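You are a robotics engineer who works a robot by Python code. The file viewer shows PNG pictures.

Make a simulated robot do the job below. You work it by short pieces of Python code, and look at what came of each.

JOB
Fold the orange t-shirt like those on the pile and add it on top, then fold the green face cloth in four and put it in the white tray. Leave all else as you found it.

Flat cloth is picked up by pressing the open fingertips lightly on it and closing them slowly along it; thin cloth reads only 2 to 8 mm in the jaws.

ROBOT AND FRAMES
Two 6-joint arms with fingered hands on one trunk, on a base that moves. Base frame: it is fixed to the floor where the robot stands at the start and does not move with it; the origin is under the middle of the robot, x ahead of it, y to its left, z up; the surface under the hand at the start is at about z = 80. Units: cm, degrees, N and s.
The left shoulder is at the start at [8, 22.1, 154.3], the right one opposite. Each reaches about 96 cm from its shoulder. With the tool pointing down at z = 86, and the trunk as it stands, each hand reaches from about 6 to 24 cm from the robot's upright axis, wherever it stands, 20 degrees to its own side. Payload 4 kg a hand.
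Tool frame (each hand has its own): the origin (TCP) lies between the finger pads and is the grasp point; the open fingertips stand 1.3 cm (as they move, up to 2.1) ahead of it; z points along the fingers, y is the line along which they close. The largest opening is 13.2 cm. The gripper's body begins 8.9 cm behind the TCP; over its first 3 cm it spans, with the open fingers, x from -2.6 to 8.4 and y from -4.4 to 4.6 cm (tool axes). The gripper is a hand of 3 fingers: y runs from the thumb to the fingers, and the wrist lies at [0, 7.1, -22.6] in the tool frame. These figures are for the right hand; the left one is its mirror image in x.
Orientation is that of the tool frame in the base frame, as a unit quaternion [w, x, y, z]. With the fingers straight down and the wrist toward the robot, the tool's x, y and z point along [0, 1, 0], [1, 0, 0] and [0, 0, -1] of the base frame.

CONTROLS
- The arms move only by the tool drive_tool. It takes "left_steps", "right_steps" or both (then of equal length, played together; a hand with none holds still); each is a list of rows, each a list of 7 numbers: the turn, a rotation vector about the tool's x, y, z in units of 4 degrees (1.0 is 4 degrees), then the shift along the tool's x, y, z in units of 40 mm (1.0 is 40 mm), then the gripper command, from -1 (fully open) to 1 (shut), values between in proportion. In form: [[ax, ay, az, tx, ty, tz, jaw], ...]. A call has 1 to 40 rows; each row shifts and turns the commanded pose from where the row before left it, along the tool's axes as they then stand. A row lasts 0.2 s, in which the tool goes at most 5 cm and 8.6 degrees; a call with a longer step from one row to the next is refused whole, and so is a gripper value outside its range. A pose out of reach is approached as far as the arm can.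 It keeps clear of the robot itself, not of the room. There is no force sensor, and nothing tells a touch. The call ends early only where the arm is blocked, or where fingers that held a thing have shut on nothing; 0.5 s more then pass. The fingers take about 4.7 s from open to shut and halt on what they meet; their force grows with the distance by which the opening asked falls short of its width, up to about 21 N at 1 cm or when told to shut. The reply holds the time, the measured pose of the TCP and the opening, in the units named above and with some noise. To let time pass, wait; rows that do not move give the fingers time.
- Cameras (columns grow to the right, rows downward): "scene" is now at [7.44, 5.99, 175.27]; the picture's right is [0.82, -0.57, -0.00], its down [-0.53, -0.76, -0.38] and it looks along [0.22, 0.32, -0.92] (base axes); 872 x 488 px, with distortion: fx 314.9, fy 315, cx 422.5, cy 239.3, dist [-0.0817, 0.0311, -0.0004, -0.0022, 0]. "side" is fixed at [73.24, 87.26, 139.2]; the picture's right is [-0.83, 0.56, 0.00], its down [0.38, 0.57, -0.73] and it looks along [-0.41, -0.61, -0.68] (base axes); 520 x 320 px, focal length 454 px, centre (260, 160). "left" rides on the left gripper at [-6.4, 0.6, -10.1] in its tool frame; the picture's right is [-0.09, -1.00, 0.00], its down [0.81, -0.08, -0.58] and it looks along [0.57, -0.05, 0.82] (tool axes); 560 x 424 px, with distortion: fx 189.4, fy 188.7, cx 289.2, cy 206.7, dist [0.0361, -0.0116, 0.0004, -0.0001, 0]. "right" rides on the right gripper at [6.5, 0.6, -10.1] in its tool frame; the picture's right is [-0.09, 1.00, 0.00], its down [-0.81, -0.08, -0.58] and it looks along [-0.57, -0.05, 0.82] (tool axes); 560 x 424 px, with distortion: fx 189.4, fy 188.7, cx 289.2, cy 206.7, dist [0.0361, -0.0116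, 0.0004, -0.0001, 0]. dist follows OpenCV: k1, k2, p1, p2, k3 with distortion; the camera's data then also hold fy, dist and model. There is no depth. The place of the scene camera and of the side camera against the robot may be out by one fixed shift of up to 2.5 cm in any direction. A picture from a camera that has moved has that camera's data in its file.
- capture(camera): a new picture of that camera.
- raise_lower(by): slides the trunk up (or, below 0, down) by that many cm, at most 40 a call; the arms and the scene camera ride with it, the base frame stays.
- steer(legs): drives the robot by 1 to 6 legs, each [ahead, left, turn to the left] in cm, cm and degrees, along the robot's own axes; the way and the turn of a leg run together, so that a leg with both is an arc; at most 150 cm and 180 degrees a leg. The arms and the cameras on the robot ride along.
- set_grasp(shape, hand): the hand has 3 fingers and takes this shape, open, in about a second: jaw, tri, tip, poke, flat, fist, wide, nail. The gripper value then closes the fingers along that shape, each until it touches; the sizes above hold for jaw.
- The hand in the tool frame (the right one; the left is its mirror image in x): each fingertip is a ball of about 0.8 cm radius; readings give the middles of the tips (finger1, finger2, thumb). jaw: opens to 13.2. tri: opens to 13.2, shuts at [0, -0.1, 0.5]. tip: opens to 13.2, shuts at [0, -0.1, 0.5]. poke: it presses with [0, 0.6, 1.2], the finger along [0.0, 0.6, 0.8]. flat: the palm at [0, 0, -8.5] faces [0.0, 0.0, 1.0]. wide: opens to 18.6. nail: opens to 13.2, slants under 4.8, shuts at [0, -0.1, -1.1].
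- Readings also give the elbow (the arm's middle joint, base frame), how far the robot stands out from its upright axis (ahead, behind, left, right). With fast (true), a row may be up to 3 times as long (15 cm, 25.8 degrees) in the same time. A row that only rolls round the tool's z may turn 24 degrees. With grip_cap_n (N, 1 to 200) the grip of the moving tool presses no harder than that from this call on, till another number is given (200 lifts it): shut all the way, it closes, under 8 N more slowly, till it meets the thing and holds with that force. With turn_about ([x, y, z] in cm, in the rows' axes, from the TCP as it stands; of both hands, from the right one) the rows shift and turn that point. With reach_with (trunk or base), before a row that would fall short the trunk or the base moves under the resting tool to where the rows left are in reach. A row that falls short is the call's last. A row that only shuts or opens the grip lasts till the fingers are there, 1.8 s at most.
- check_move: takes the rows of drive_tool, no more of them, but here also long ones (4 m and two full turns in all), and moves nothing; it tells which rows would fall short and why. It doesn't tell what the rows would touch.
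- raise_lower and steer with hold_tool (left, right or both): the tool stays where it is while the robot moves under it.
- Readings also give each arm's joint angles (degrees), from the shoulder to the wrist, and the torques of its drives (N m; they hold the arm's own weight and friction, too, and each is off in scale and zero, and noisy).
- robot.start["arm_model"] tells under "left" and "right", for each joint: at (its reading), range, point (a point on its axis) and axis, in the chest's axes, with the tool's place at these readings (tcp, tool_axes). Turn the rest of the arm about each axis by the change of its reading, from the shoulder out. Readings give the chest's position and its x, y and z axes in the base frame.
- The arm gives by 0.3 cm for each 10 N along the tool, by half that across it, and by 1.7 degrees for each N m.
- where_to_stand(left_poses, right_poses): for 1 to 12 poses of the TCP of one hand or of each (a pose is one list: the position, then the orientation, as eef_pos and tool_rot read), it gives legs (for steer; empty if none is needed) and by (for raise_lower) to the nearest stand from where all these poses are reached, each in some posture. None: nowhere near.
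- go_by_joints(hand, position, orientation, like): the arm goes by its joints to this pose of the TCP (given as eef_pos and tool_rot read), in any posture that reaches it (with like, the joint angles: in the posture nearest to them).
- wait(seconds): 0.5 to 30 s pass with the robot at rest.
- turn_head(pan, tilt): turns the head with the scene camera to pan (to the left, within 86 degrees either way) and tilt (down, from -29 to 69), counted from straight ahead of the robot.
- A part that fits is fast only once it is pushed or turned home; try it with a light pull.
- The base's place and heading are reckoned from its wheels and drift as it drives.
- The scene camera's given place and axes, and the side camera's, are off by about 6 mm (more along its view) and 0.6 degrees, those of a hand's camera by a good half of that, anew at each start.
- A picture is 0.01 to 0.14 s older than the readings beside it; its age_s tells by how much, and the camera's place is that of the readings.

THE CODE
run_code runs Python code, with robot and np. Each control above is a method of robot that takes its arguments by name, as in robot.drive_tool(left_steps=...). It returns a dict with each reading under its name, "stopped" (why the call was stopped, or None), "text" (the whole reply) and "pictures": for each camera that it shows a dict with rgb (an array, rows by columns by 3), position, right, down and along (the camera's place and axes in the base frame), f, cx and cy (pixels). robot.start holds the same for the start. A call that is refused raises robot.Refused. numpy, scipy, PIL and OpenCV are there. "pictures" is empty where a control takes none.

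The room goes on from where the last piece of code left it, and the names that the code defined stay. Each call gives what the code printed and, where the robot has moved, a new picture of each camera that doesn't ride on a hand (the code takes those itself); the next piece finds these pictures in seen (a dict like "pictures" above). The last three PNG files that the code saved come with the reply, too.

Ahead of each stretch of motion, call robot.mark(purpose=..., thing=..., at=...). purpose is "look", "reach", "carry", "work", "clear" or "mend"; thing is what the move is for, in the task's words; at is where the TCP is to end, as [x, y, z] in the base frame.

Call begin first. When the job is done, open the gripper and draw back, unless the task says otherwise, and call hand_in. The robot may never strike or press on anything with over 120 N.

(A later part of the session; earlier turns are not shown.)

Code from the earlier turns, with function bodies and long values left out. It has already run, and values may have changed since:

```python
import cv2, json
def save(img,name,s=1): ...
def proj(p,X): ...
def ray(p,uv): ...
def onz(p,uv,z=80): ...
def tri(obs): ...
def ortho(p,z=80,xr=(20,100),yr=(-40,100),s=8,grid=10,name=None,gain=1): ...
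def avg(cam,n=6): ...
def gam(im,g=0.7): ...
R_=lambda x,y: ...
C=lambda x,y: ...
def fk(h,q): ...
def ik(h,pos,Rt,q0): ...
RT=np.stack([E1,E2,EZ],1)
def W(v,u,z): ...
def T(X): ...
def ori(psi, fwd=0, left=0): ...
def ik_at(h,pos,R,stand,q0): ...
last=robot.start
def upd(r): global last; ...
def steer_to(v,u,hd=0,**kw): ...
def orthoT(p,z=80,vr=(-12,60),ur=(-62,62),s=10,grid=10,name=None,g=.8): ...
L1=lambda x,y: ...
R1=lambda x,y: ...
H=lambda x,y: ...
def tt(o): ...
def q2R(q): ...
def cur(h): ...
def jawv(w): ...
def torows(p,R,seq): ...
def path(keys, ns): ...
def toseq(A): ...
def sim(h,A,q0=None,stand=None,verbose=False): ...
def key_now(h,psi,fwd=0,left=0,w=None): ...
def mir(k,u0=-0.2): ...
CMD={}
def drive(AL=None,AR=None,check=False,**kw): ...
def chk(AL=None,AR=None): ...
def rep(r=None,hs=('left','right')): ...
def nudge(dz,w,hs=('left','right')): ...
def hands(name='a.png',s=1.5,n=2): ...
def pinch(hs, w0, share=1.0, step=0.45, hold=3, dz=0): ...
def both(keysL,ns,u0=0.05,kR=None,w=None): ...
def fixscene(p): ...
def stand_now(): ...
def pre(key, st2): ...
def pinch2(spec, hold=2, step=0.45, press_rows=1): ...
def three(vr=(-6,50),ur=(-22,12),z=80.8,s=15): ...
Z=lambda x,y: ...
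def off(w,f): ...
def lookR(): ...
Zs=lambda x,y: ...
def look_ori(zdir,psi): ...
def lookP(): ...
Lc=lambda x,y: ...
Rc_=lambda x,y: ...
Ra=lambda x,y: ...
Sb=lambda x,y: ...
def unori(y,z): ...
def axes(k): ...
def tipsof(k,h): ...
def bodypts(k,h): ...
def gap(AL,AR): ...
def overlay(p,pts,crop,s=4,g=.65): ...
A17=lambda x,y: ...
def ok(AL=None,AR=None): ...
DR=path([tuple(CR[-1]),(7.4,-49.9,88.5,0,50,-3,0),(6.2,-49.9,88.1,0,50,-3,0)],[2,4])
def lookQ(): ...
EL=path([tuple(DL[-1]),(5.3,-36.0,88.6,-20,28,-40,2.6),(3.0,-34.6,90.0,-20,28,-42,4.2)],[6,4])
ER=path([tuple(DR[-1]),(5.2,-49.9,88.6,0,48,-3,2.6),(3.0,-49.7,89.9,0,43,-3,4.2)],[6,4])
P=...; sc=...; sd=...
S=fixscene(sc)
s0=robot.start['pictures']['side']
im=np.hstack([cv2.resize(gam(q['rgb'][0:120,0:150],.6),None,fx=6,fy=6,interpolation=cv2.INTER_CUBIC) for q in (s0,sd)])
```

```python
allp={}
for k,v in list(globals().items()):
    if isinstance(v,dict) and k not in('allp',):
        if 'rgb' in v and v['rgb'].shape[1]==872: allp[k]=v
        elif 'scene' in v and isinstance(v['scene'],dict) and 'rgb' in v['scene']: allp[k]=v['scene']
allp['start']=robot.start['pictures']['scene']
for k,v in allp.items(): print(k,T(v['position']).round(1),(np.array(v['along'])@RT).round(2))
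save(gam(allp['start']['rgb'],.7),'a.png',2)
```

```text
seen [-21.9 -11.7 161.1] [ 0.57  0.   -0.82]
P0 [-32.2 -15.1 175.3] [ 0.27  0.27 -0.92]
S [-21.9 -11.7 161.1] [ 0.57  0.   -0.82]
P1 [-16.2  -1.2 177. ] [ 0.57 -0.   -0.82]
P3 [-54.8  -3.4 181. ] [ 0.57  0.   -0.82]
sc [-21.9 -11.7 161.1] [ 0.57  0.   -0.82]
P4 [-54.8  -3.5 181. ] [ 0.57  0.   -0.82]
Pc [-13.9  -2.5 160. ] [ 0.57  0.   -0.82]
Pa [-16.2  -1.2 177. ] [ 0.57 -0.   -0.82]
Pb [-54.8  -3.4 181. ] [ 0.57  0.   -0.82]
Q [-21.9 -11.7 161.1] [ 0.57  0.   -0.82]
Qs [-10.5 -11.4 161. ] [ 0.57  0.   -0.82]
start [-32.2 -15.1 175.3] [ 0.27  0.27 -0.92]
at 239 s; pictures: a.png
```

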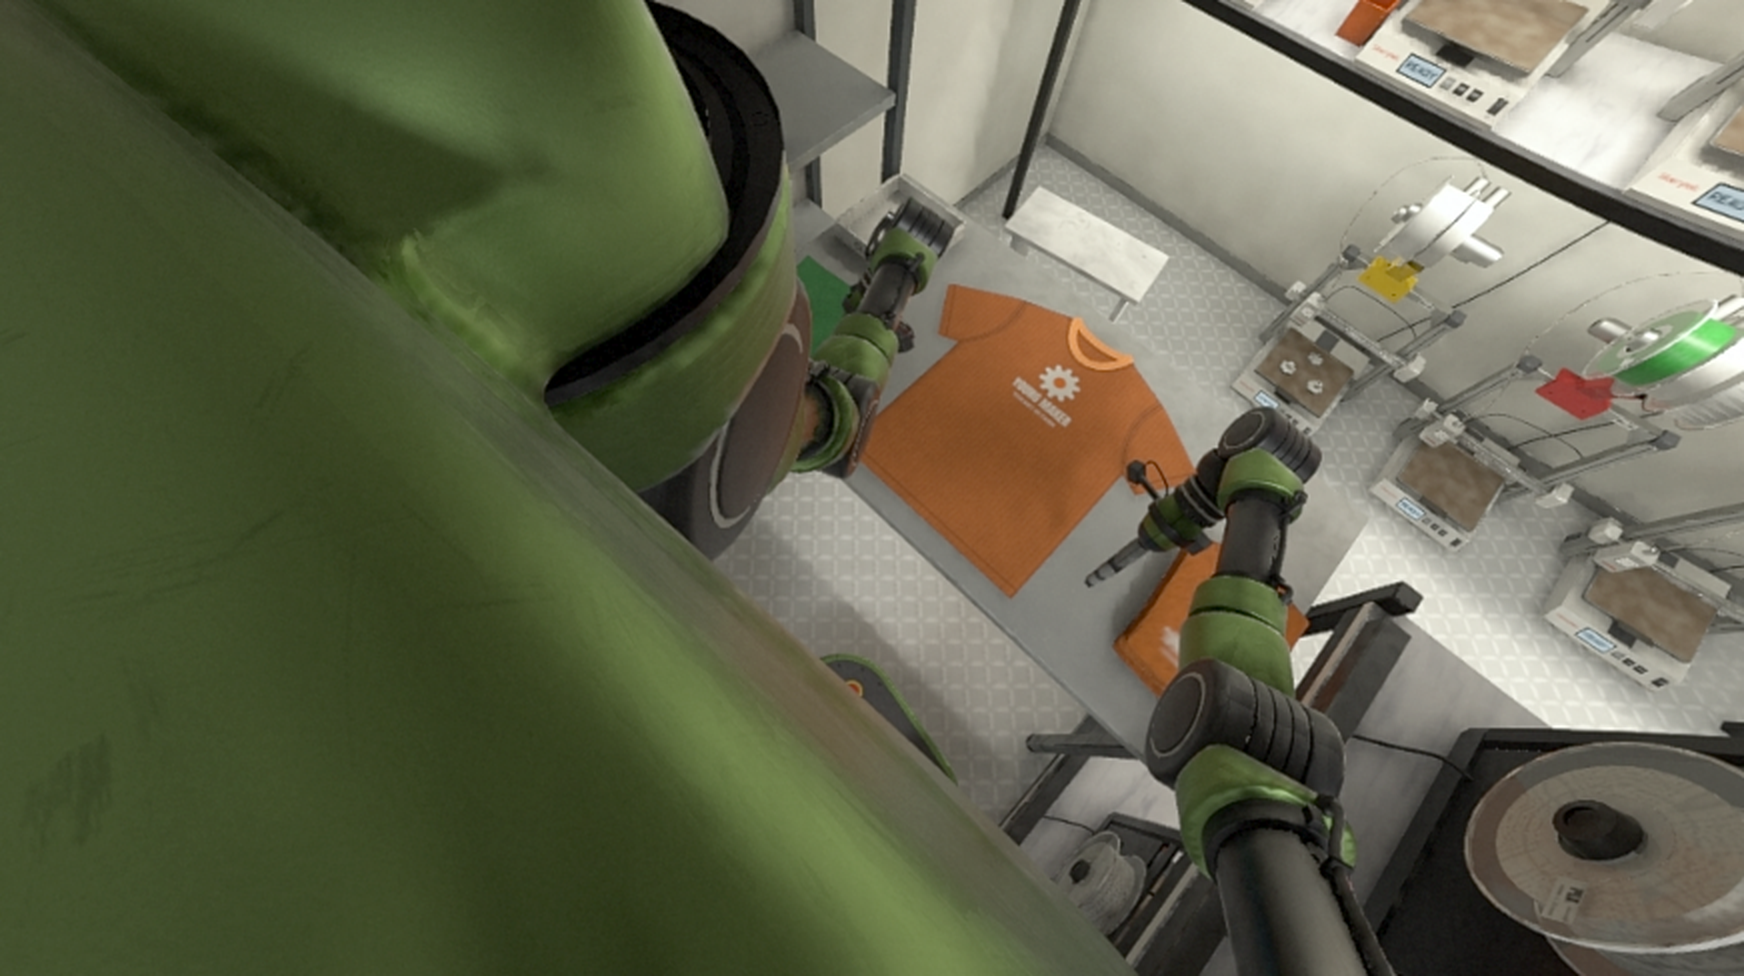

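```python
ims=[cv2.resize(gam(allp[k]['rgb'][y0:y0+300,0:400],.7),None,fx=2.4,fy=2.4,interpolation=cv2.INTER_CUBIC) for k,y0 in (('P3',60),('Pa',150))]
save(np.hstack(ims),'a.png')
ims=[cv2.resize(gam(allp[k]['rgb'][y0:y0+300,0:400],.7),None,fx=2.4,fy=2.4,interpolation=cv2.INTER_CUBIC) for k,y0 in (('sc',130),('Pc',150))]
save(np.hstack(ims),'b.png')
```

```text
at 239 s; pictures: a.png, b.png
```

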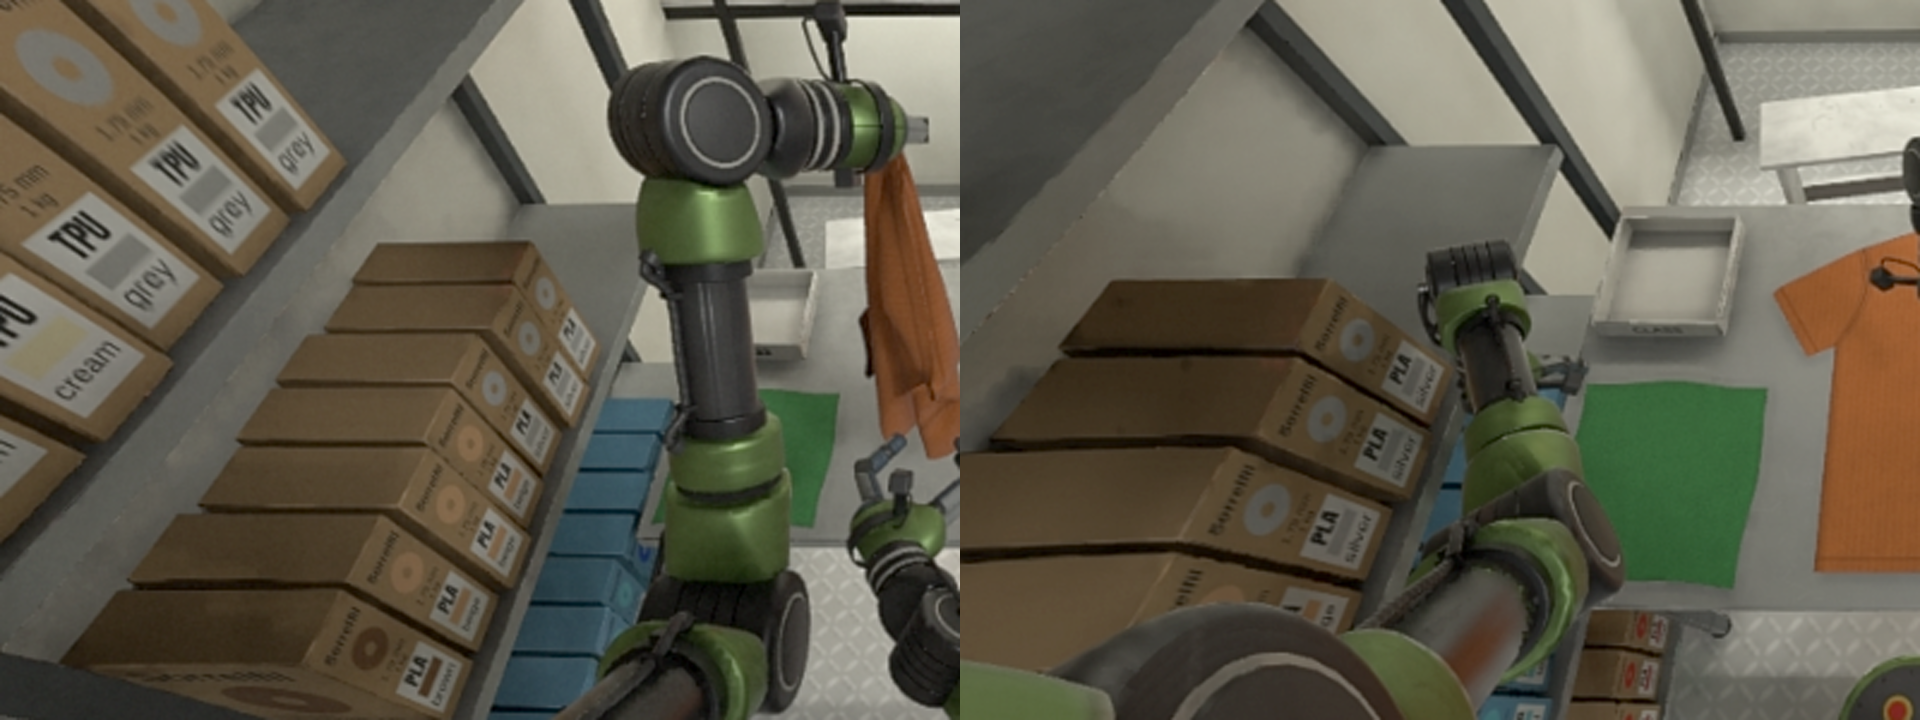

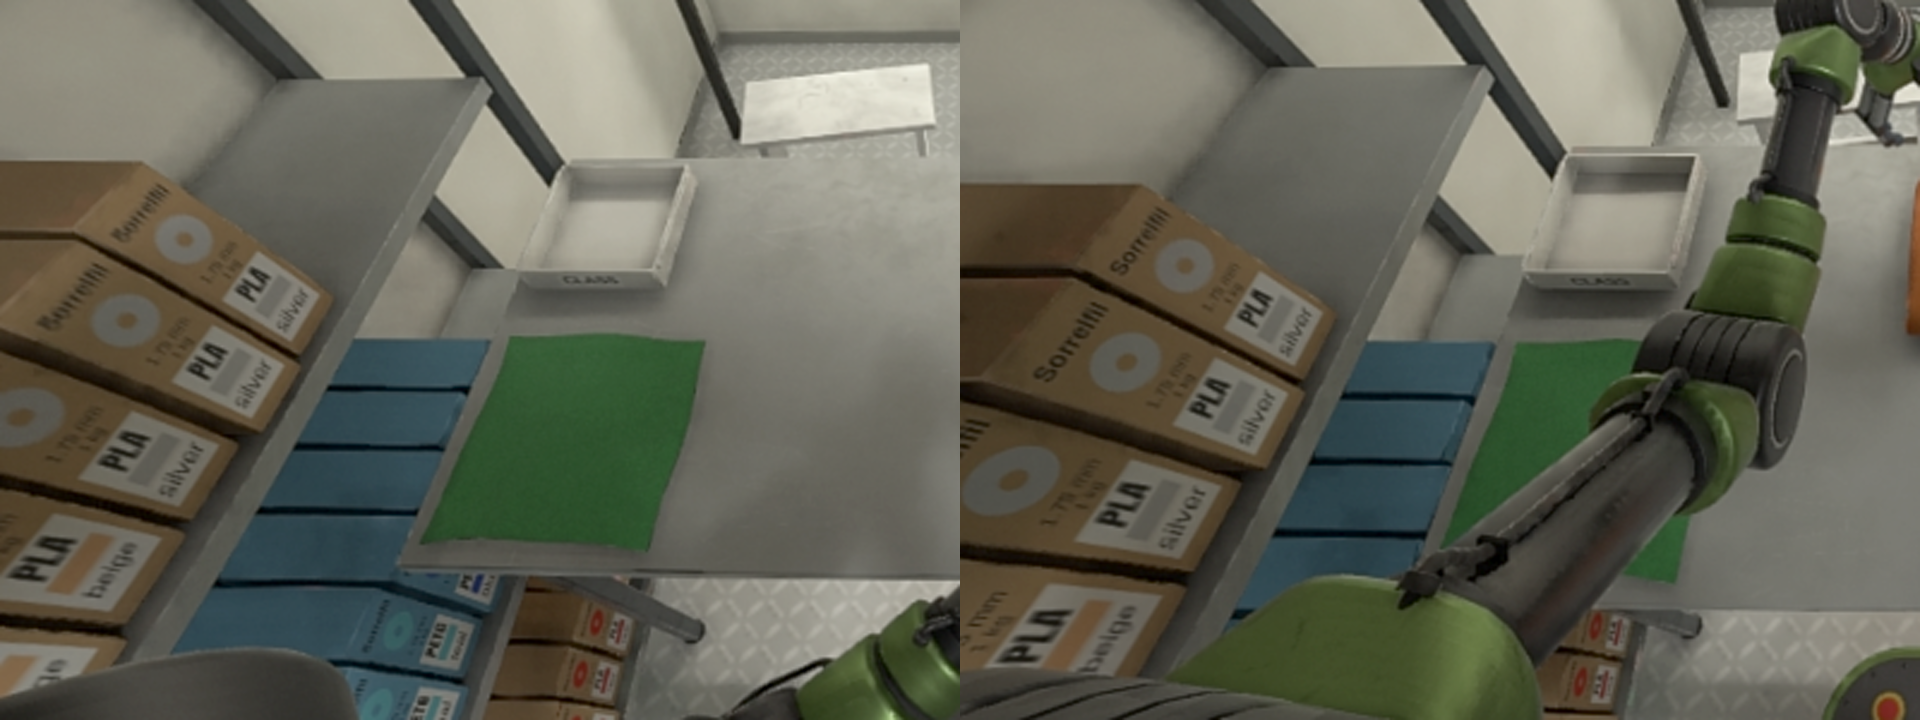

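```python
def cv_(k,x,y):
    y0={'P3':60,'Pa':150,'sc':130,'Pc':150}[k]; x=x-960 if k in('Pa','Pc') else x
    return (fixscene(allp[k]),((x+.5)/2.4-.5,y0+(y+.5)/2.4-.5))
for n,o in [('shelf corner',[('Pa',1553,146),('sc',484,79),('Pc',1484,66)]),
 ('box1 disc',[('P3',545,292),('Pa',1357,340),('sc',183,240),('Pc',1183,266)]),
 ('box2 disc',[('P3',528,338),('Pa',1327,419),('sc',125,320),('Pc',1125,362)]),
 ('box1 bottom far',[('P3',602,368),('Pa',1453,379),('sc',332,296),('Pc',1335,313)]),
 ('tray rim NR',[('P3',802,345),('Pa',1725,323),('sc',657,271),('Pc',1672,274)]),
 ('tray rim FR',[('P3',813,270),('Pa',1741,216),('sc',688,163),('Pc',1699,153)]),
 ('tray rim FL',[('Pa',1622,216),('sc',557,165),('Pc',1566,153)]),
 ('tray rim NL',[('Pa',1594,322),('sc',519,270),('Pc',1523,271)]),
 ('cloth FR',[('P3',838,394),('Pa',1767,389),('sc',705,341)]),
 ('cloth NR',[('P3',812,526),('Pa',1734,587),('sc',649,549),('Pc',1676,581)]),
 ('blue gap',[('P3',657,433),('sc',463,392),('Pc',1469,400)]),
 ('foot',[('Pa',1722,628),('sc',694,632),('Pc',1692,626)])]:
    print(n,tt([cv_(*a) for a in o]))
```

```text
shelf corner (array([56.87, 62.15, 93.96]), [0.49, 0.23, 0.47])
box1 disc (array([ 15.03,  58.88, 113.03]), [0.24, 0.3, 0.42, 0.12])
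box2 disc (array([  7.2 ,  58.16, 112.84]), [0.19, 0.25, 0.32, 0.12])
box1 bottom far (array([19.2 , 61.41, 95.53]), [1.84, 0.51, 0.93, 1.21])
tray rim NR (array([32.93, 35.03, 82.71]), [0.17, 0.18, 0.36, 0.19])
tray rim FR (array([52.09, 36.19, 82.34]), [0.21, 0.16, 0.4, 0.27])
tray rim FL (array([52.05, 55.22, 82.26]), [0.03, 0.55, 0.58])
tray rim NL (array([34.39, 55.43, 80.49]), [0.12, 0.2, 0.3])
cloth FR (array([24.66, 28.19, 79.19]), [0.29, 0.4, 0.44])
cloth NR (array([-0.98, 28.33, 79.4 ]), [0.27, 0.33, 0.53, 0.05])
blue gap (array([19.09, 59.71, 75.48]), [0.11, 0.45, 0.34])
foot (array([  5.09,  59.12, -15.37]), [0.17, 0.29, 0.35])
at 239 s; pictures: none, as the robot has not moved
```

```python
print([ (k,v) for k,v in last.items() if 'stand' in k or 'axis' in k])
print([j['range'] for j in robot.start['arm_model']['left']['joints']] if 'joints' in robot.start['arm_model']['left'] else robot.start['arm_model']['left'].keys())
import io,contextlib
def reach(h,keys,stand,q0=None):
    with contextlib.redirect_stdout(io.StringIO()):
        o=sim(h,np.array(keys,float),q0=q0,stand=stand)
    return o
FL=[(0,50.6,81.4,-15,3,0,3),(11,50.6,89,-15,8,0,0),(21.5,50.6,83.5,-15,12,0,0),(26,50.6,86,-15,15,0,3)]
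FR=[(0,29.6,81.4,-10,3,0,3),(11,29.6,89,-10,8,0,0),(21.5,29.6,83.5,-10,12,0,0),(26,29.6,86,-10,15,0,3)]
F2=[(17.5,28.5,81.5,-90,0,-4,3),(17.5,40,90,-90,0,0,0),(17.5,50.5,84,-90,0,0,0),(17.5,41,82,-90,0,0,3),(30,41,97,-90,10,30,0),(41,42,92,-90,10,30,0),(41,39.5,84,-90,0,5,0)]
qL=[0,0,0,80,0,-100,0];qR=[50,0,0,80,0,-100,-50]
for st in [(-27,16,cz,hd) for cz in (138,146,152,158) for hd in (10,22,34)]:
    a=reach('left',FL,st,qL);b=reach('right',FR,st,qR);c=reach('right',F2,st,qR)
    print(st,[round(x[1],1) for x in a],[round(x[1],1) for x in b],[round(x[1],1) for x in c],a[0][0].round(0),b[0][0].round(0))
```

```text
[('stands out', [42.0, 29.0, 32.0, 43.0])]
dict_keys(['at', 'range', 'point', 'axis', 'slides', 'tcp', 'tool_axes'])
(-27, 16, 138, 10) [np.float64(6.1), np.float64(10.4), np.float64(5.1), np.float64(4.8)] [np.float64(0.0), np.float64(4.8), np.float64(0.5), np.float64(0.8)] [np.float64(0.0), np.float64(0.0), np.float64(0.0), np.float64(0.0), np.float64(0.0), np.float64(0.0), np.float64(1.6)] [  14.  -18.    0.  115.  -25. -115.  -48.] [ -47.    2.    0.  100.   37. -113.   79.]
(-27, 16, 138, 22) [np.float64(7.1), np.float64(10.6), np.float64(3.8), np.float64(3.0)] [np.float64(0.0), np.float64(5.0), np.float64(1.7), np.float64(2.4)] [np.float64(0.0), np.float64(0.0), np.float64(0.0), np.float64(0.0), np.float64(0.0), np.float64(0.0), np.float64(0.0)] [  -2.  -12.    0.  108.  -23. -115.  -43.] [ -38.   -5.    0.  108.   38. -112.   82.]
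(-27, 16, 138, 34) [np.float64(7.5), np.float64(10.1), np.float64(1.5), np.float64(0.2)] [np.float64(0.0), np.float64(5.0), np.float64(2.6), np.float64(3.5)] [np.float64(0.0), np.float64(0.0), np.float64(0.0), np.float64(0.0), np.float64(0.0), np.float64(0.0), np.float64(0.0)] [ -16.   -4.    0.   99.  -22. -115.  -42.] [ -28.  -12.    0.  115.   38. -110.   83.]
(-27, 16, 146, 10) [np.float64(1.6), np.float64(5.6), np.float64(0.0), np.float64(0.0)] [np.float64(0.0), np.float64(0.0), np.float64(0.0), np.float64(0.0)] [np.float64(0.0), np.float64(0.0), np.float64(0.0), np.float64(0.0), np.float64(0.0), np.float64(0.0), np.float64(5.0)] [  10.  -13.    0.  100.  -23. -115.  -40.] [ -47.    2.    0.   87.   35. -102.   70.]
(-27, 16, 146, 22) [np.float64(2.3), np.float64(5.5), np.float64(0.0), np.float64(0.0)] [np.float64(0.0), np.float64(0.2), np.float64(0.0), np.float64(0.0)] [np.float64(0.0), np.float64(0.0), np.float64(0.0), np.float64(0.0), np.float64(0.0), np.float64(0.0), np.float64(1.4)] [  -5.   -6.    0.   93.  -21. -115.  -37.] [ -38.   -5.    0.   94.   35. -101.   73.]
(-27, 16, 146, 34) [np.float64(2.2), np.float64(4.7), np.float64(0.0), np.float64(0.0)] [np.float64(0.0), np.float64(0.4), np.float64(0.0), np.float64(0.0)] [np.float64(0.0), np.float64(0.0), np.float64(0.0), np.float64(0.0), np.float64(0.0), np.float64(0.0), np.float64(0.0)] [ -18.    2.    0.   85.  -21. -115.  -35.] [ -28.  -12.    0.  101.   36. -100.   75.]
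(-27, 16, 152, 10) [np.float64(0.0), np.float64(1.7), np.float64(0.0), np.float64(0.0)] [np.float64(0.0), np.float64(0.0), np.float64(0.0), np.float64(0.0)] [np.float64(0.0), np.float64(0.0), np.float64(1.7), np.float64(2.0), np.float64(6.8), np.float64(2.8), np.float64(8.0)] [   9.   -9.    0.   88.  -21. -110.  -35.] [-47.   4.   0.  74.  34. -94.  64.]
(-27, 16, 152, 22) [np.float64(0.0), np.float64(1.4), np.float64(0.0), np.float64(0.0)] [np.float64(0.0), np.float64(0.0), np.float64(0.0), np.float64(0.0)] [np.float64(0.0), np.float64(0.0), np.float64(0.0), np.float64(0.0), np.float64(0.0), np.float64(0.0), np.float64(4.4)] [  -6.   -2.    0.   81.  -20. -111.  -32.] [-38.  -3.   0.  82.  35. -93.  67.]
(-27, 16, 152, 34) [np.float64(0.0), np.float64(0.2), np.float64(0.7), np.float64(1.6)] [np.float64(0.0), np.float64(0.0), np.float64(0.0), np.float64(0.0)] [np.float64(0.0), np.float64(0.0), np.float64(0.0), np.float64(0.0), np.float64(0.0), np.float64(0.0), np.float64(1.1)] [ -19.    5.    0.   73.  -19. -110.  -31.] [-28. -10.   0.  89.  35. -91.  69.]
(-27, 16, 158, 10) [np.float64(0.0), np.float64(0.0), np.float64(0.0), np.float64(0.0)] [np.float64(0.0), np.float64(0.0), np.float64(0.2), np.float64(0.3)] [np.float64(0.0), np.float64(0.0), np.float64(5.3), np.float64(1.6), np.float64(0.0), np.float64(6.2), np.float64(11.3)] [   9.   -6.    0.   74.  -20. -100.  -31.] [-47.   9.   0.  57.  34. -84.  58.]
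(-27, 16, 158, 22) [np.float64(0.0), np.float64(0.0), np.float64(1.0), np.float64(1.6)] [np.float64(0.0), np.float64(0.0), np.float64(0.0), np.float64(0.0)] [np.float64(0.0), np.float64(0.0), np.float64(2.2), np.float64(1.1), np.float64(6.6), np.float64(2.8), np.float64(7.9)] [  -6.    2.    0.   66.  -19. -100.  -28.] [-38.   1.   0.  67.  35. -83.  61.]
(-27, 16, 158, 34) [np.float64(0.0), np.float64(0.0), np.float64(4.0), np.float64(4.7)] [np.float64(0.0), np.float64(0.0), np.float64(0.0), np.float64(0.0)] [np.float64(0.0), np.float64(0.0), np.float64(0.0), np.float64(0.0), np.float64(0.0), np.float64(0.0), np.float64(4.7)] [-19.  10.   0.  56. -18. -98. -27.] [-28.  -6.   0.  75.  35. -83.  63.]
at 239 s; pictures: none, as the robot has not moved
```

```python
robot.mark(purpose='clear',thing='orange t-shirt',at=W(3,-49.7,103.4).tolist())
r=upd(robot.raise_lower(by=13.5)); rep(); print(last['chest position'], CMD)
ST2=(-27,16,27)
kLp=pre((1,47.5,96,-15,22,3,3),ST2); kRp=pre((2,27.5,96,-10,18,0,3),ST2); print(np.round(kLp,1),np.round(kRp,1))
AL=path([key_now('left',-20,28,-42,4.2),kLp],[16])
AR=path([key_now('right',0,43,-3,4.2),(12,-44.5,97,0,24,0,6),(15.6,-43.3,92.5,0,10,0,6.5),(15.6,-43.3,89.0,0,6,0,6.5)],[7,5,4])
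print(gap(AL,AR)); o=sim('left',AL); o2=sim('right',AR,verbose=True); print(tipsof(AR[-1],'right')); print(ok(AL,AR))
```

```text
l [  2.83 -34.41 103.15] w 4.19 tipz [0.49 0.4  0.39] tipy [ 2.91  2.98 -2.95] tq [ 0.93  9.88  0.89  6.57  0.32  0.36 -0.15]
r [  2.93 -49.67 103.32] w 4.16 tipz [0.49 0.5  0.4 ] tipy [ 2.9   2.89 -3.  ] tq [ 0.67  3.47 -0.2   6.22 -0.02 -0.23  0.13]
[5.15, 9.0, 151.83] {}
[  4.9   3.6  96.  -41.9  21.   -7.3   3. ] [ -3.2 -14.7  96.  -36.9  16.1  -8.1   3. ]
[ 5.7  6.8  8.1  9.6 11.  12.4 14.1 15.9 17.8 19.9 21.9 23.9 25.9 27.8 29.8 31.7]
left max err 1.65 max step 4.6 qmin [ -49.  -15.    0.  107.  -17. -115.  -29.] qmax [-16.   2.   0. 118.  23. -97.  24.]
[  4.5 -48.7 102.4   0.   40.3  -2.3   4.5] [  32.  -17.    0.  129.   -2. -111.  -32.] 0.0 elb [-33. -30. 115.] wr [ -5. -48. 124.]
[  6.  -47.7 101.5   0.   37.6  -1.7   4.9] [  28.  -15.    0.  126.   -3. -113.  -29.] 0.0 elb [-31. -31. 115.] wr [ -2. -47. 124.]
[  7.4 -46.9 100.6   0.   34.9  -1.2   5.1] [  25.  -12.    0.  123.   -4. -115.  -26.] 0.1 elb [-30. -32. 114.] wr [  0. -46. 123.]
[  8.7 -46.1  99.7   0.   32.2  -0.7   5.4] [  22.  -10.    0.  119.   -4. -115.  -24.] 0.8 elb [-29. -33. 114.] wr [  2. -46. 122.]
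[  9.9 -45.5  98.8   0.   29.5  -0.3   5.6] [  20.   -8.    0.  115.   -4. -115.  -22.] 1.5 elb [-28. -33. 114.] wr [  4. -45. 121.]
[ 11.  -44.9  97.9   0.   26.8  -0.1   5.8] [  18.   -6.    0.  111.   -5. -115.  -20.] 2.1 elb [-26. -34. 114.] wr [  6. -45. 120.]
[ 12.  -44.5  97.    0.   24.    0.    6. ] [  17.   -4.    0.  107.   -5. -115.  -19.] 2.7 elb [-25. -34. 114.] wr [  8. -44. 119.]
[ 13.  -44.1  96.1   0.   21.    0.    6.1] [  16.   -1.    0.  103.   -6. -115.  -18.] 3.3 elb [-23. -35. 114.] wr [ 10. -44. 117.]
[ 13.9 -43.8  95.2   0.   17.8   0.    6.3] [  14.    2.    0.   97.   -6. -115.  -16.] 3.9 elb [-22. -35. 114.] wr [ 12. -44. 116.]
[ 14.8 -43.6  94.3   0.   14.6   0.    6.4] [  13.    5.    0.   92.   -6. -115.  -16.] 4.4 elb [-20. -36. 115.] wr [ 14. -43. 115.]
[ 15.4 -43.4  93.4   0.   11.9   0.    6.5] [  13.    8.    0.   86.   -7. -115.  -15.] 4.7 elb [-18. -36. 115.] wr [ 16. -43. 114.]
[ 15.6 -43.3  92.5   0.   10.    0.    6.5] [  12.   10.    0.   82.   -7. -115.  -14.] 4.7 elb [-16. -36. 116.] wr [ 17. -43. 113.]
[ 15.6 -43.3  91.6   0.    8.6   0.    6.5] [  12.   11.    0.   78.   -7. -115.  -14.] 4.5 elb [-15. -36. 116.] wr [ 18. -43. 112.]
[ 15.6 -43.3  90.7   0.    7.4   0.    6.5] [  12.   13.    0.   75.   -7. -115.  -14.] 4.2 elb [-14. -36. 116.] wr [ 19. -44. 111.]
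[ 15.6 -43.3  89.9   0.    6.5   0.    6.5] [  12.   14.    0.   72.   -7. -115.  -14.] 3.8 elb [-14. -37. 116.] wr [ 20. -44. 110.]
[ 15.6 -43.3  89.    0.    6.    0.    6.5] [  12.   15.    0.   70.   -7. -115.  -13.] 3.2 elb [-13. -37. 117.] wr [ 20. -44. 110.]
right max err 4.72 max step 5.7 qmin [  12.  -17.    0.   70.   -7. -115.  -32.] qmax [  32.   15.    0.  129.   -2. -111.  -13.]
[[ 19.7 -42.1  88.9]
 [ 19.7 -44.5  88.9]
 [ 11.5 -43.3  88.2]]
left hand would fall short: row 9, 10, 12 (row 9: joint 5 at its end (1 is at the shoulder); short by 1.2 cm and 2.0 degrees; the last pose is in reach with the trunk moved by 5.0 cm; with reach_with the robot looks for a place from which the rows are in reach)
right hand would fall short: row 4, 5, 6, 7, 8, 9, 10, 11 (row 4: joint 5 at its end (1 is at the shoulder); short by 0.8 cm and 2.0 degrees; no clear posture reaches the last pose from here; it does with the base 21.2 cm ahead and 21.2 to the left; it does with the tool turned by [3.0, -15.0, 0.0] degrees about the base axes; with reach_with the robot looks for a place from which the rows are in reach)
left fingertips at the last pose, as now bent (base frame): [[42.6, 28.1, 96.5], [43.8, 30.1, 96.9], [38.6, 32.2, 94.7]]
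right fingertips at the last pose, as now bent (base frame): [[61.9, -12.1, 88.9], [62.3, -14.5, 88.9], [56.3, -14.3, 88.4]]
False
at 241 s; pictures: scene, side
```

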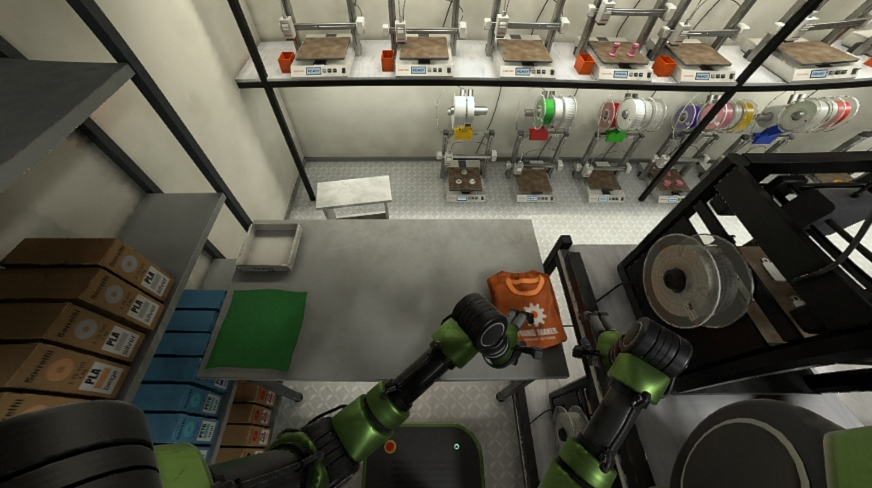

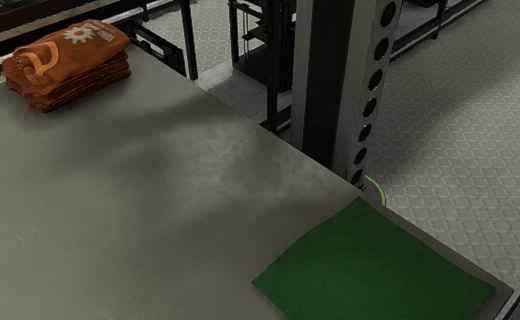

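```python
kLp=pre((2,47.5,96,-15,28,3,3),ST2)
AL=path([key_now('left',-20,28,-42,4.2),(4,-16,99,-32,36,-24,3.5),kLp],[8,8])
kP=(14.6,-43.2,89.1,-48,11,3,4)
AR=path([key_now('right',0,43,-3,4.2),(11,-44.3,97,-30,27,0,4),(14.6,-43.2,92.5,-48,13,3,4),kP],[7,5,4])
print(gap(AL,AR)); o=sim('left',AL); o2=sim('right',AR,verbose=True); print(tipsof(AR[-1],'right')); print(ok(AL,AR))
```

```text
[ 5.6  6.3  6.8  7.5  9.  11.1 13.6 16.4 19.1 22.  24.6 26.8 28.8 30.5 32.2 33.9]
left max err 0.0 max step 5.9 qmin [ -51.  -17.    0.  108.  -15. -112.  -27.] qmax [-16.   1.   0. 120.  20. -95.  25.]
[  4.3 -48.6 102.4  -4.6  41.   -2.7   4.2] [  34.  -18.    0.  129.    1. -111.  -29.] 0.0 elb [-33. -30. 115.] wr [ -5. -48. 124.]
[  5.6 -47.6 101.5  -9.1  38.8  -2.3   4.1] [  31.  -15.    0.  127.    3. -114.  -22.] 0.0 elb [-32. -31. 115.] wr [ -3. -48. 123.]
[  6.8 -46.7 100.6 -13.5  36.6  -1.9   4.1] [  28.  -13.    0.  123.    5. -115.  -15.] 0.3 elb [-31. -32. 114.] wr [ -1. -48. 123.]
[  8.  -45.9  99.7 -17.8  34.3  -1.4   4. ] [  26.  -12.    0.  120.    8. -115.   -9.] 0.9 elb [-30. -32. 114.] wr [  0. -47. 122.]
[  9.1 -45.3  98.8 -22.   31.9  -1.    4. ] [  25.  -10.    0.  117.   10. -115.   -3.] 1.4 elb [-29. -33. 114.] wr [  2. -47. 120.]
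[ 10.1 -44.7  97.9 -26.1  29.5  -0.5   4. ] [  23.   -8.    0.  113.   13. -115.    3.] 1.8 elb [-28. -33. 114.] wr [  4. -47. 119.]
[ 11.  -44.3  97.  -30.   27.    0.    4. ] [  23.   -6.    0.  109.   16. -115.    8.] 2.1 elb [-26. -34. 114.] wr [  5. -47. 118.]
[ 11.9 -44.   96.1 -34.4  24.1   0.6   4. ] [  22.   -3.    0.  105.   18. -115.   14.] 2.4 elb [-25. -35. 114.] wr [  7. -47. 117.]
[ 12.9 -43.7  95.2 -39.1  20.6   1.4   4. ] [  21.   -1.    0.  100.   21. -115.   20.] 2.7 elb [-23. -35. 114.] wr [  9. -48. 116.]
[ 13.8 -43.4  94.3 -43.5  17.3   2.2   4. ] [  21.    2.    0.   95.   24. -115.   26.] 2.8 elb [-21. -36. 115.] wr [ 11. -48. 115.]
[ 14.4 -43.3  93.4 -46.8  14.6   2.8   4. ] [  20.    5.    0.   91.   26. -115.   30.] 2.7 elb [-20. -36. 115.] wr [ 13. -48. 114.]
[ 14.6 -43.2  92.5 -48.   13.    3.    4. ] [  20.    6.    0.   88.   27. -115.   31.] 2.4 elb [-19. -37. 115.] wr [ 13. -49. 114.]
[ 14.6 -43.2  91.6 -48.   12.2   3.    4. ] [  20.    7.    0.   86.   26. -115.   31.] 2.1 elb [-18. -37. 115.] wr [ 14. -49. 113.]
[ 14.6 -43.2  90.8 -48.   11.6   3.    4. ] [  20.    8.    0.   84.   26. -115.   31.] 1.7 elb [-18. -37. 115.] wr [ 14. -49. 112.]
[ 14.6 -43.2  89.9 -48.   11.2   3.    4. ] [  20.    9.    0.   82.   26. -115.   30.] 1.3 elb [-17. -37. 115.] wr [ 15. -49. 112.]
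[ 14.6 -43.2  89.1 -48.   11.    3.    4. ] [  21.    9.    0.   80.   25. -115.   30.] 0.8 elb [-17. -37. 115.] wr [ 15. -49. 111.]
right max err 2.82 max step 8.1 qmin [  20.  -18.    0.   80.    1. -115.  -29.] qmax [  34.    9.    0.  129.   27. -111.   31.]
[[ 17.4 -44.5  89.1]
 [ 15.7 -46.1  88.6]
 [ 12.8 -41.   88.4]]
right hand would fall short: row 4, 5, 6, 7, 8, 9, 10, 11 (row 4: joint 5 at its end (1 is at the shoulder); short by 1.6 cm and 5.0 degrees; the last pose is in reach with the trunk moved by 5.0 cm; with reach_with the robot looks for a place from which the rows are in reach)
left fingertips at the last pose, as now bent (base frame): [[43.5, 27.8, 96.8], [44.7, 29.9, 97.2], [39.7, 31.9, 94.5]]
right fingertips at the last pose, as now bent (base frame): [[61.3, -14.7, 89.1], [59.8, -16.5, 88.7], [56.0, -11.9, 88.5]]
False
at 241 s; pictures: scene, side
```

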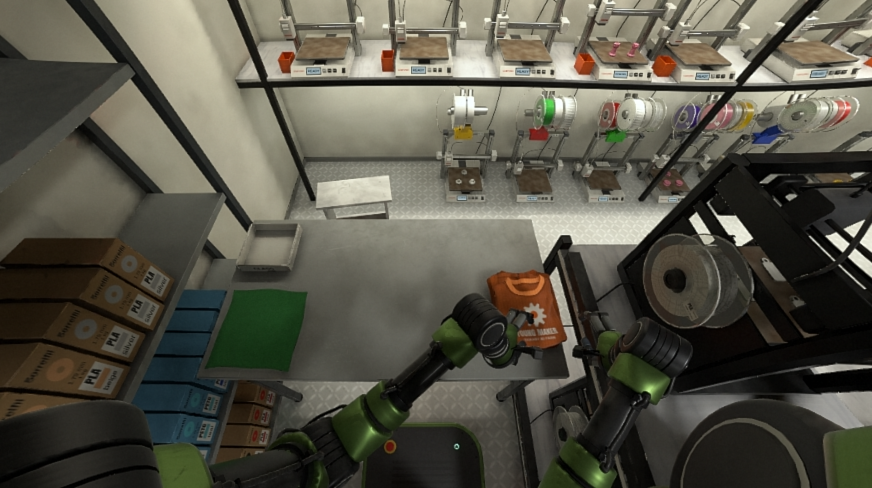

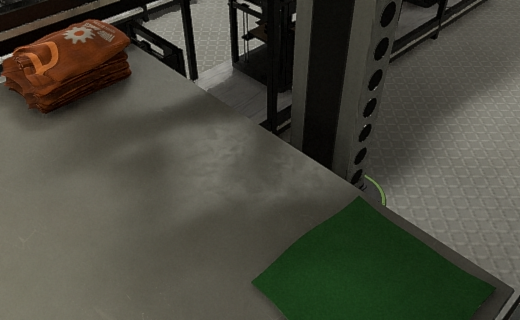

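```python
kP=(14.4,-43.0,89.2,-62,15,2,4)
AR=path([key_now('right',0,43,-3,4.2),(11,-44.3,97,-40,33,0,4),(14.4,-43.0,92.5,-62,20,2,4),kP],[7,5,4])
o2=sim('right',AR); print(tipsof(AR[-1],'right'),o2[-1][3][5])
if ok(AL,AR):
    robot.mark(purpose='work',thing='orange t-shirt',at=W(*kP[:3]).tolist())
    r=drive(AL,AR)
    P,sc,sd=lookQ()
```

```text
right max err 0.0 max step 8.9 qmin [  23.  -18.    0.   86.    3. -114.  -28.] qmax [  35.    5.    0.  129.   35. -110.   40.]
[[ 16.8 -44.9  89.3]
 [ 14.8 -46.   88.7]
 [ 13.2 -40.4  88.5]] [ 11.79 -50.03 111.62]
left at [ 5.69  3.16 96.19] err [-0.13  0.02  0.19] ang 0.1 w 2.94 tips [[-1.17, 2.34, 0.43], [1.21, 2.32, 0.53], [0.02, -2.41, 0.5]] tq [0.53, 4.09, 0.54, 5.72, -0.21, -0.15, -0.02]
right at [ 14.31 -43.01  89.28] err [-0.09 -0.01  0.08] ang 0.2 w 3.97 tips [[1.16, 2.73, 0.45], [-1.24, 2.75, 0.52], [-0.01, -2.89, 0.41]] tq [1.24, 10.63, -0.32, 5.16, 0.07, -0.59, 0.04]
at 245 s; pictures: scene, side, a.png, b.png
```

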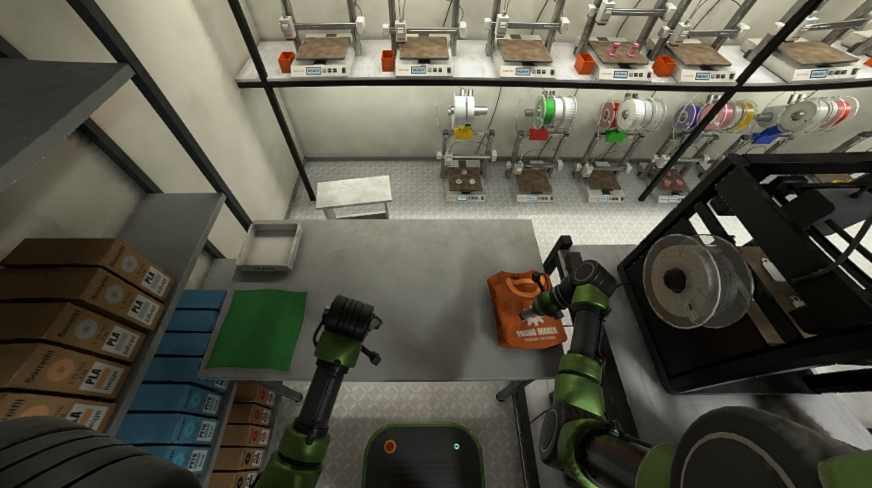

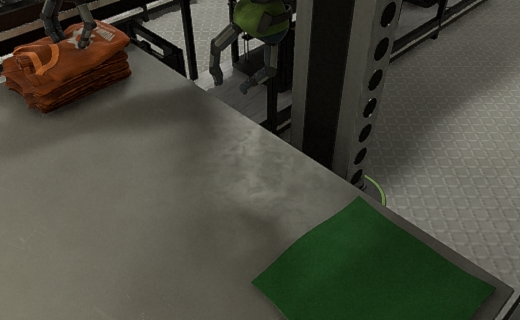

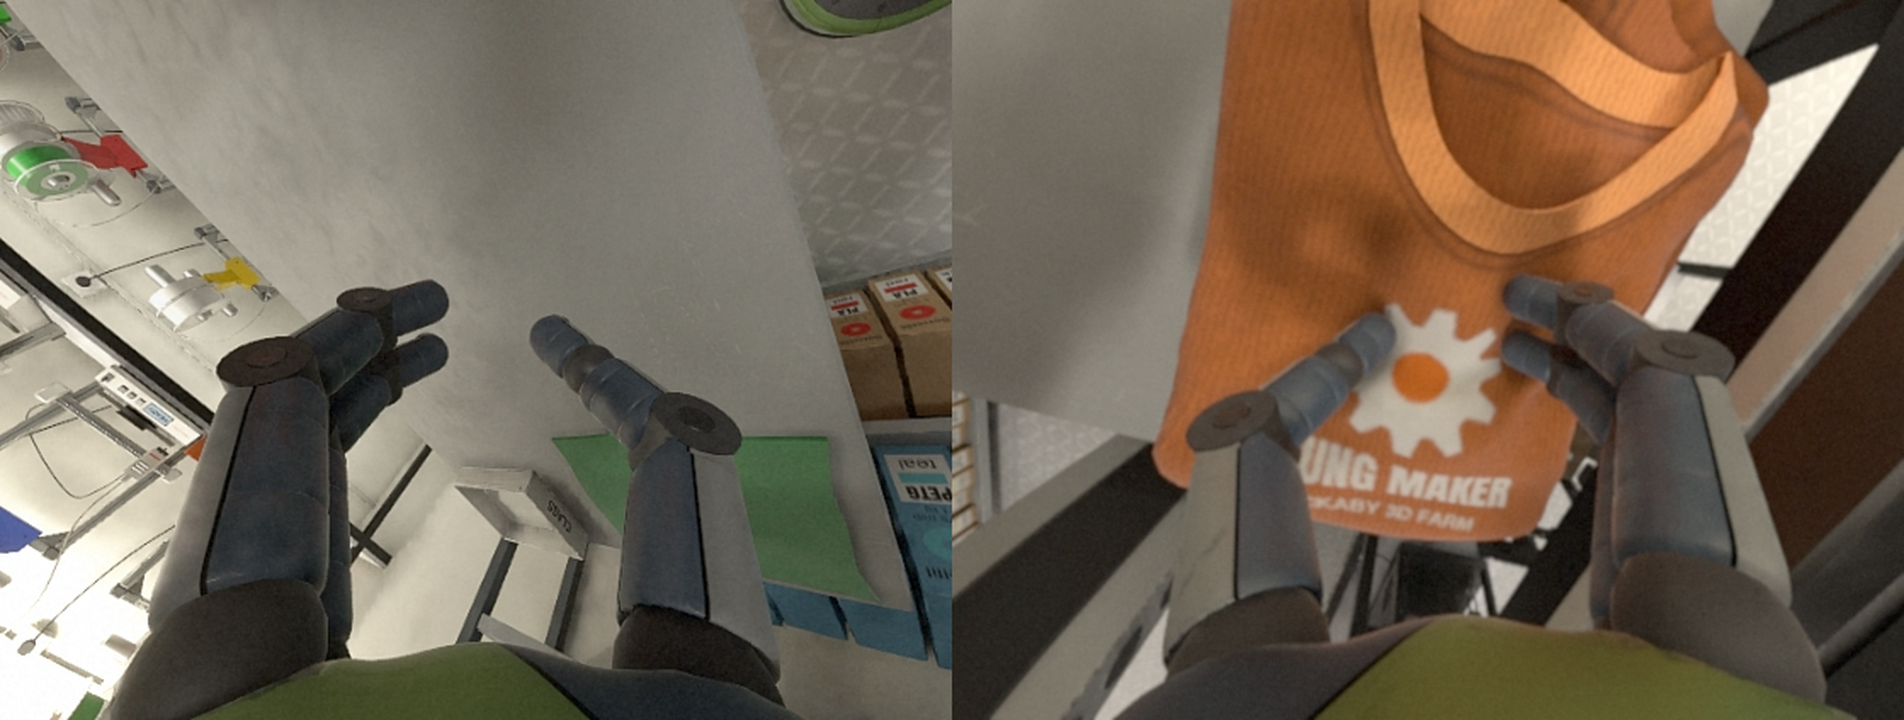

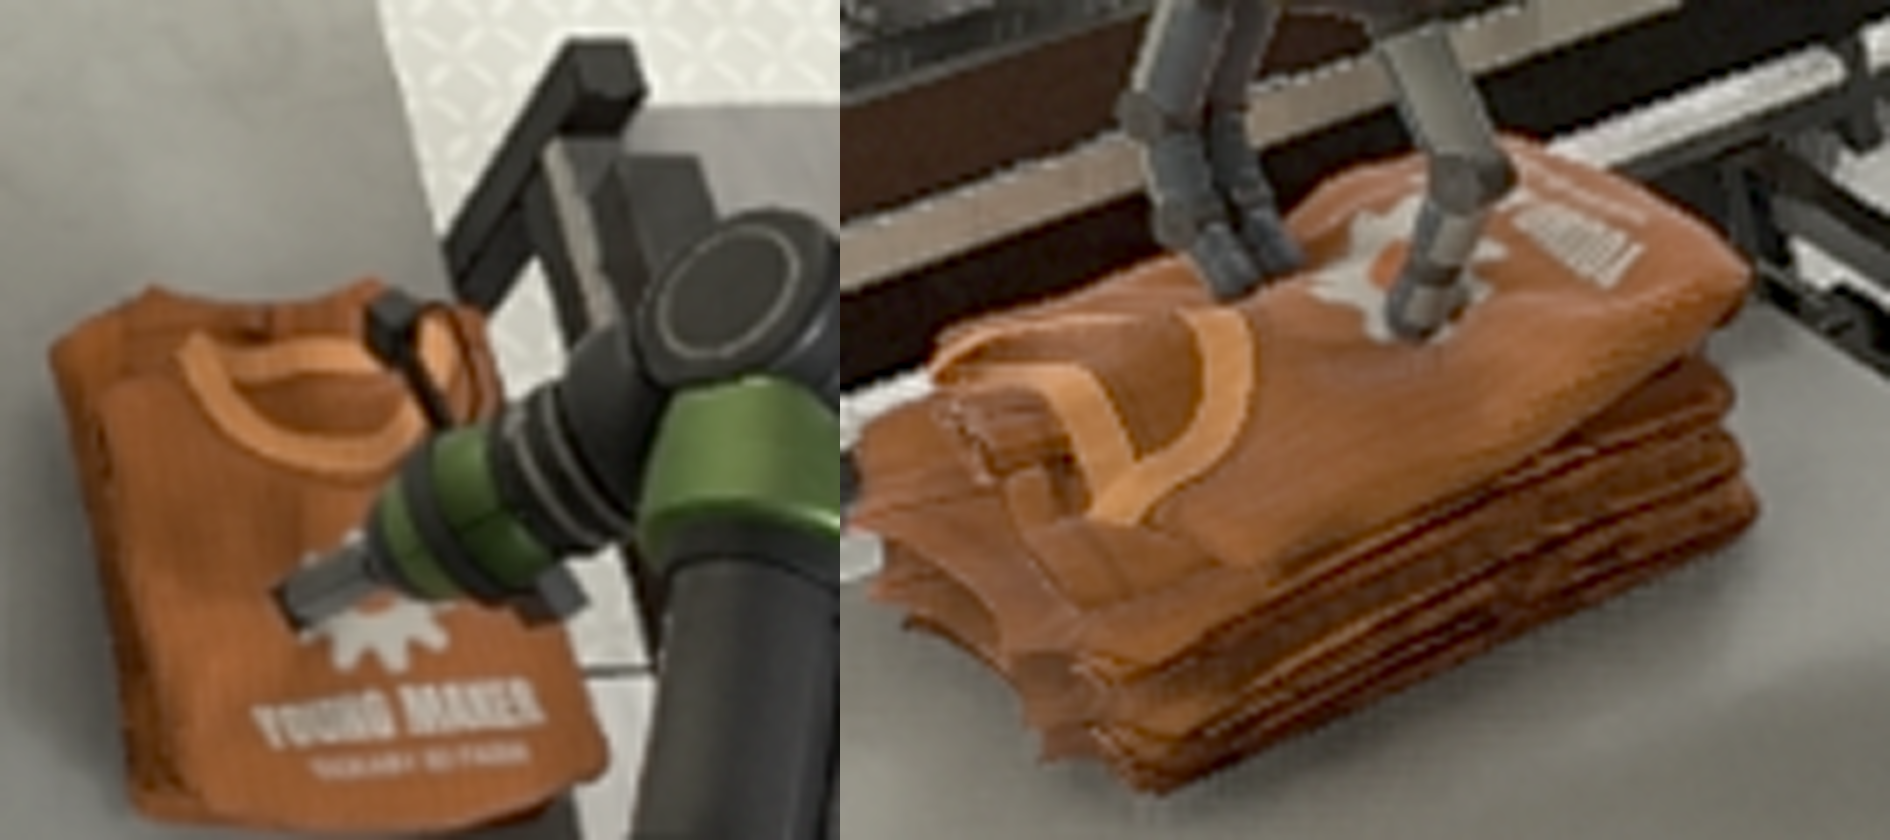

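```python
kRp=pre((3,27,96,-15,24,0,3),ST2);print(np.round(kRp,1))
AR=path([kP,(13.5,-42,94,-60,24,1,3.8),(6,-30,97,-52,28,-6,3.3),kRp],[3,5,6])
o2=sim('right',AR); print(gap([AL[-1]]*len(AR),AR).min())
if ok(None,AR):
    robot.mark(purpose='clear',thing='orange t-shirt',at=W(*kRp[:3]).tolist())
    r=drive(None,AR)
    sc=avg('scene',3);sd=avg('side',3)
    save(np.hstack([cv2.resize(gam(sc['rgb'][250:370,470:590],.7),None,fx=7,fy=7,interpolation=cv2.INTER_CUBIC),cv2.resize(gam(sd['rgb'][0:120,0:150],.6),None,fx=7,fy=7,interpolation=cv2.INTER_CUBIC)]),'b.png')
```

```text
[ -2.6 -15.6  96.  -41.9  21.4 -10.9   3. ]
right max err 0.0 max step 7.3 qmin [ -42.  -22.    0.   92.   17. -110.   38.] qmax [ 24.   2.   0. 125.  34. -97.  85.]
1.4
right at [ -2.65 -15.63  95.93] err [-0.09 -0.03 -0.07] ang 0.2 w 3.1 tips [[1.14, 2.27, 0.46], [-1.24, 2.34, 0.5], [0.04, -2.3, 0.37]] tq [1.45, 5.43, -0.19, 6.23, 0.08, -0.41, 0.02]
at 249 s; pictures: scene, side, b.png
```

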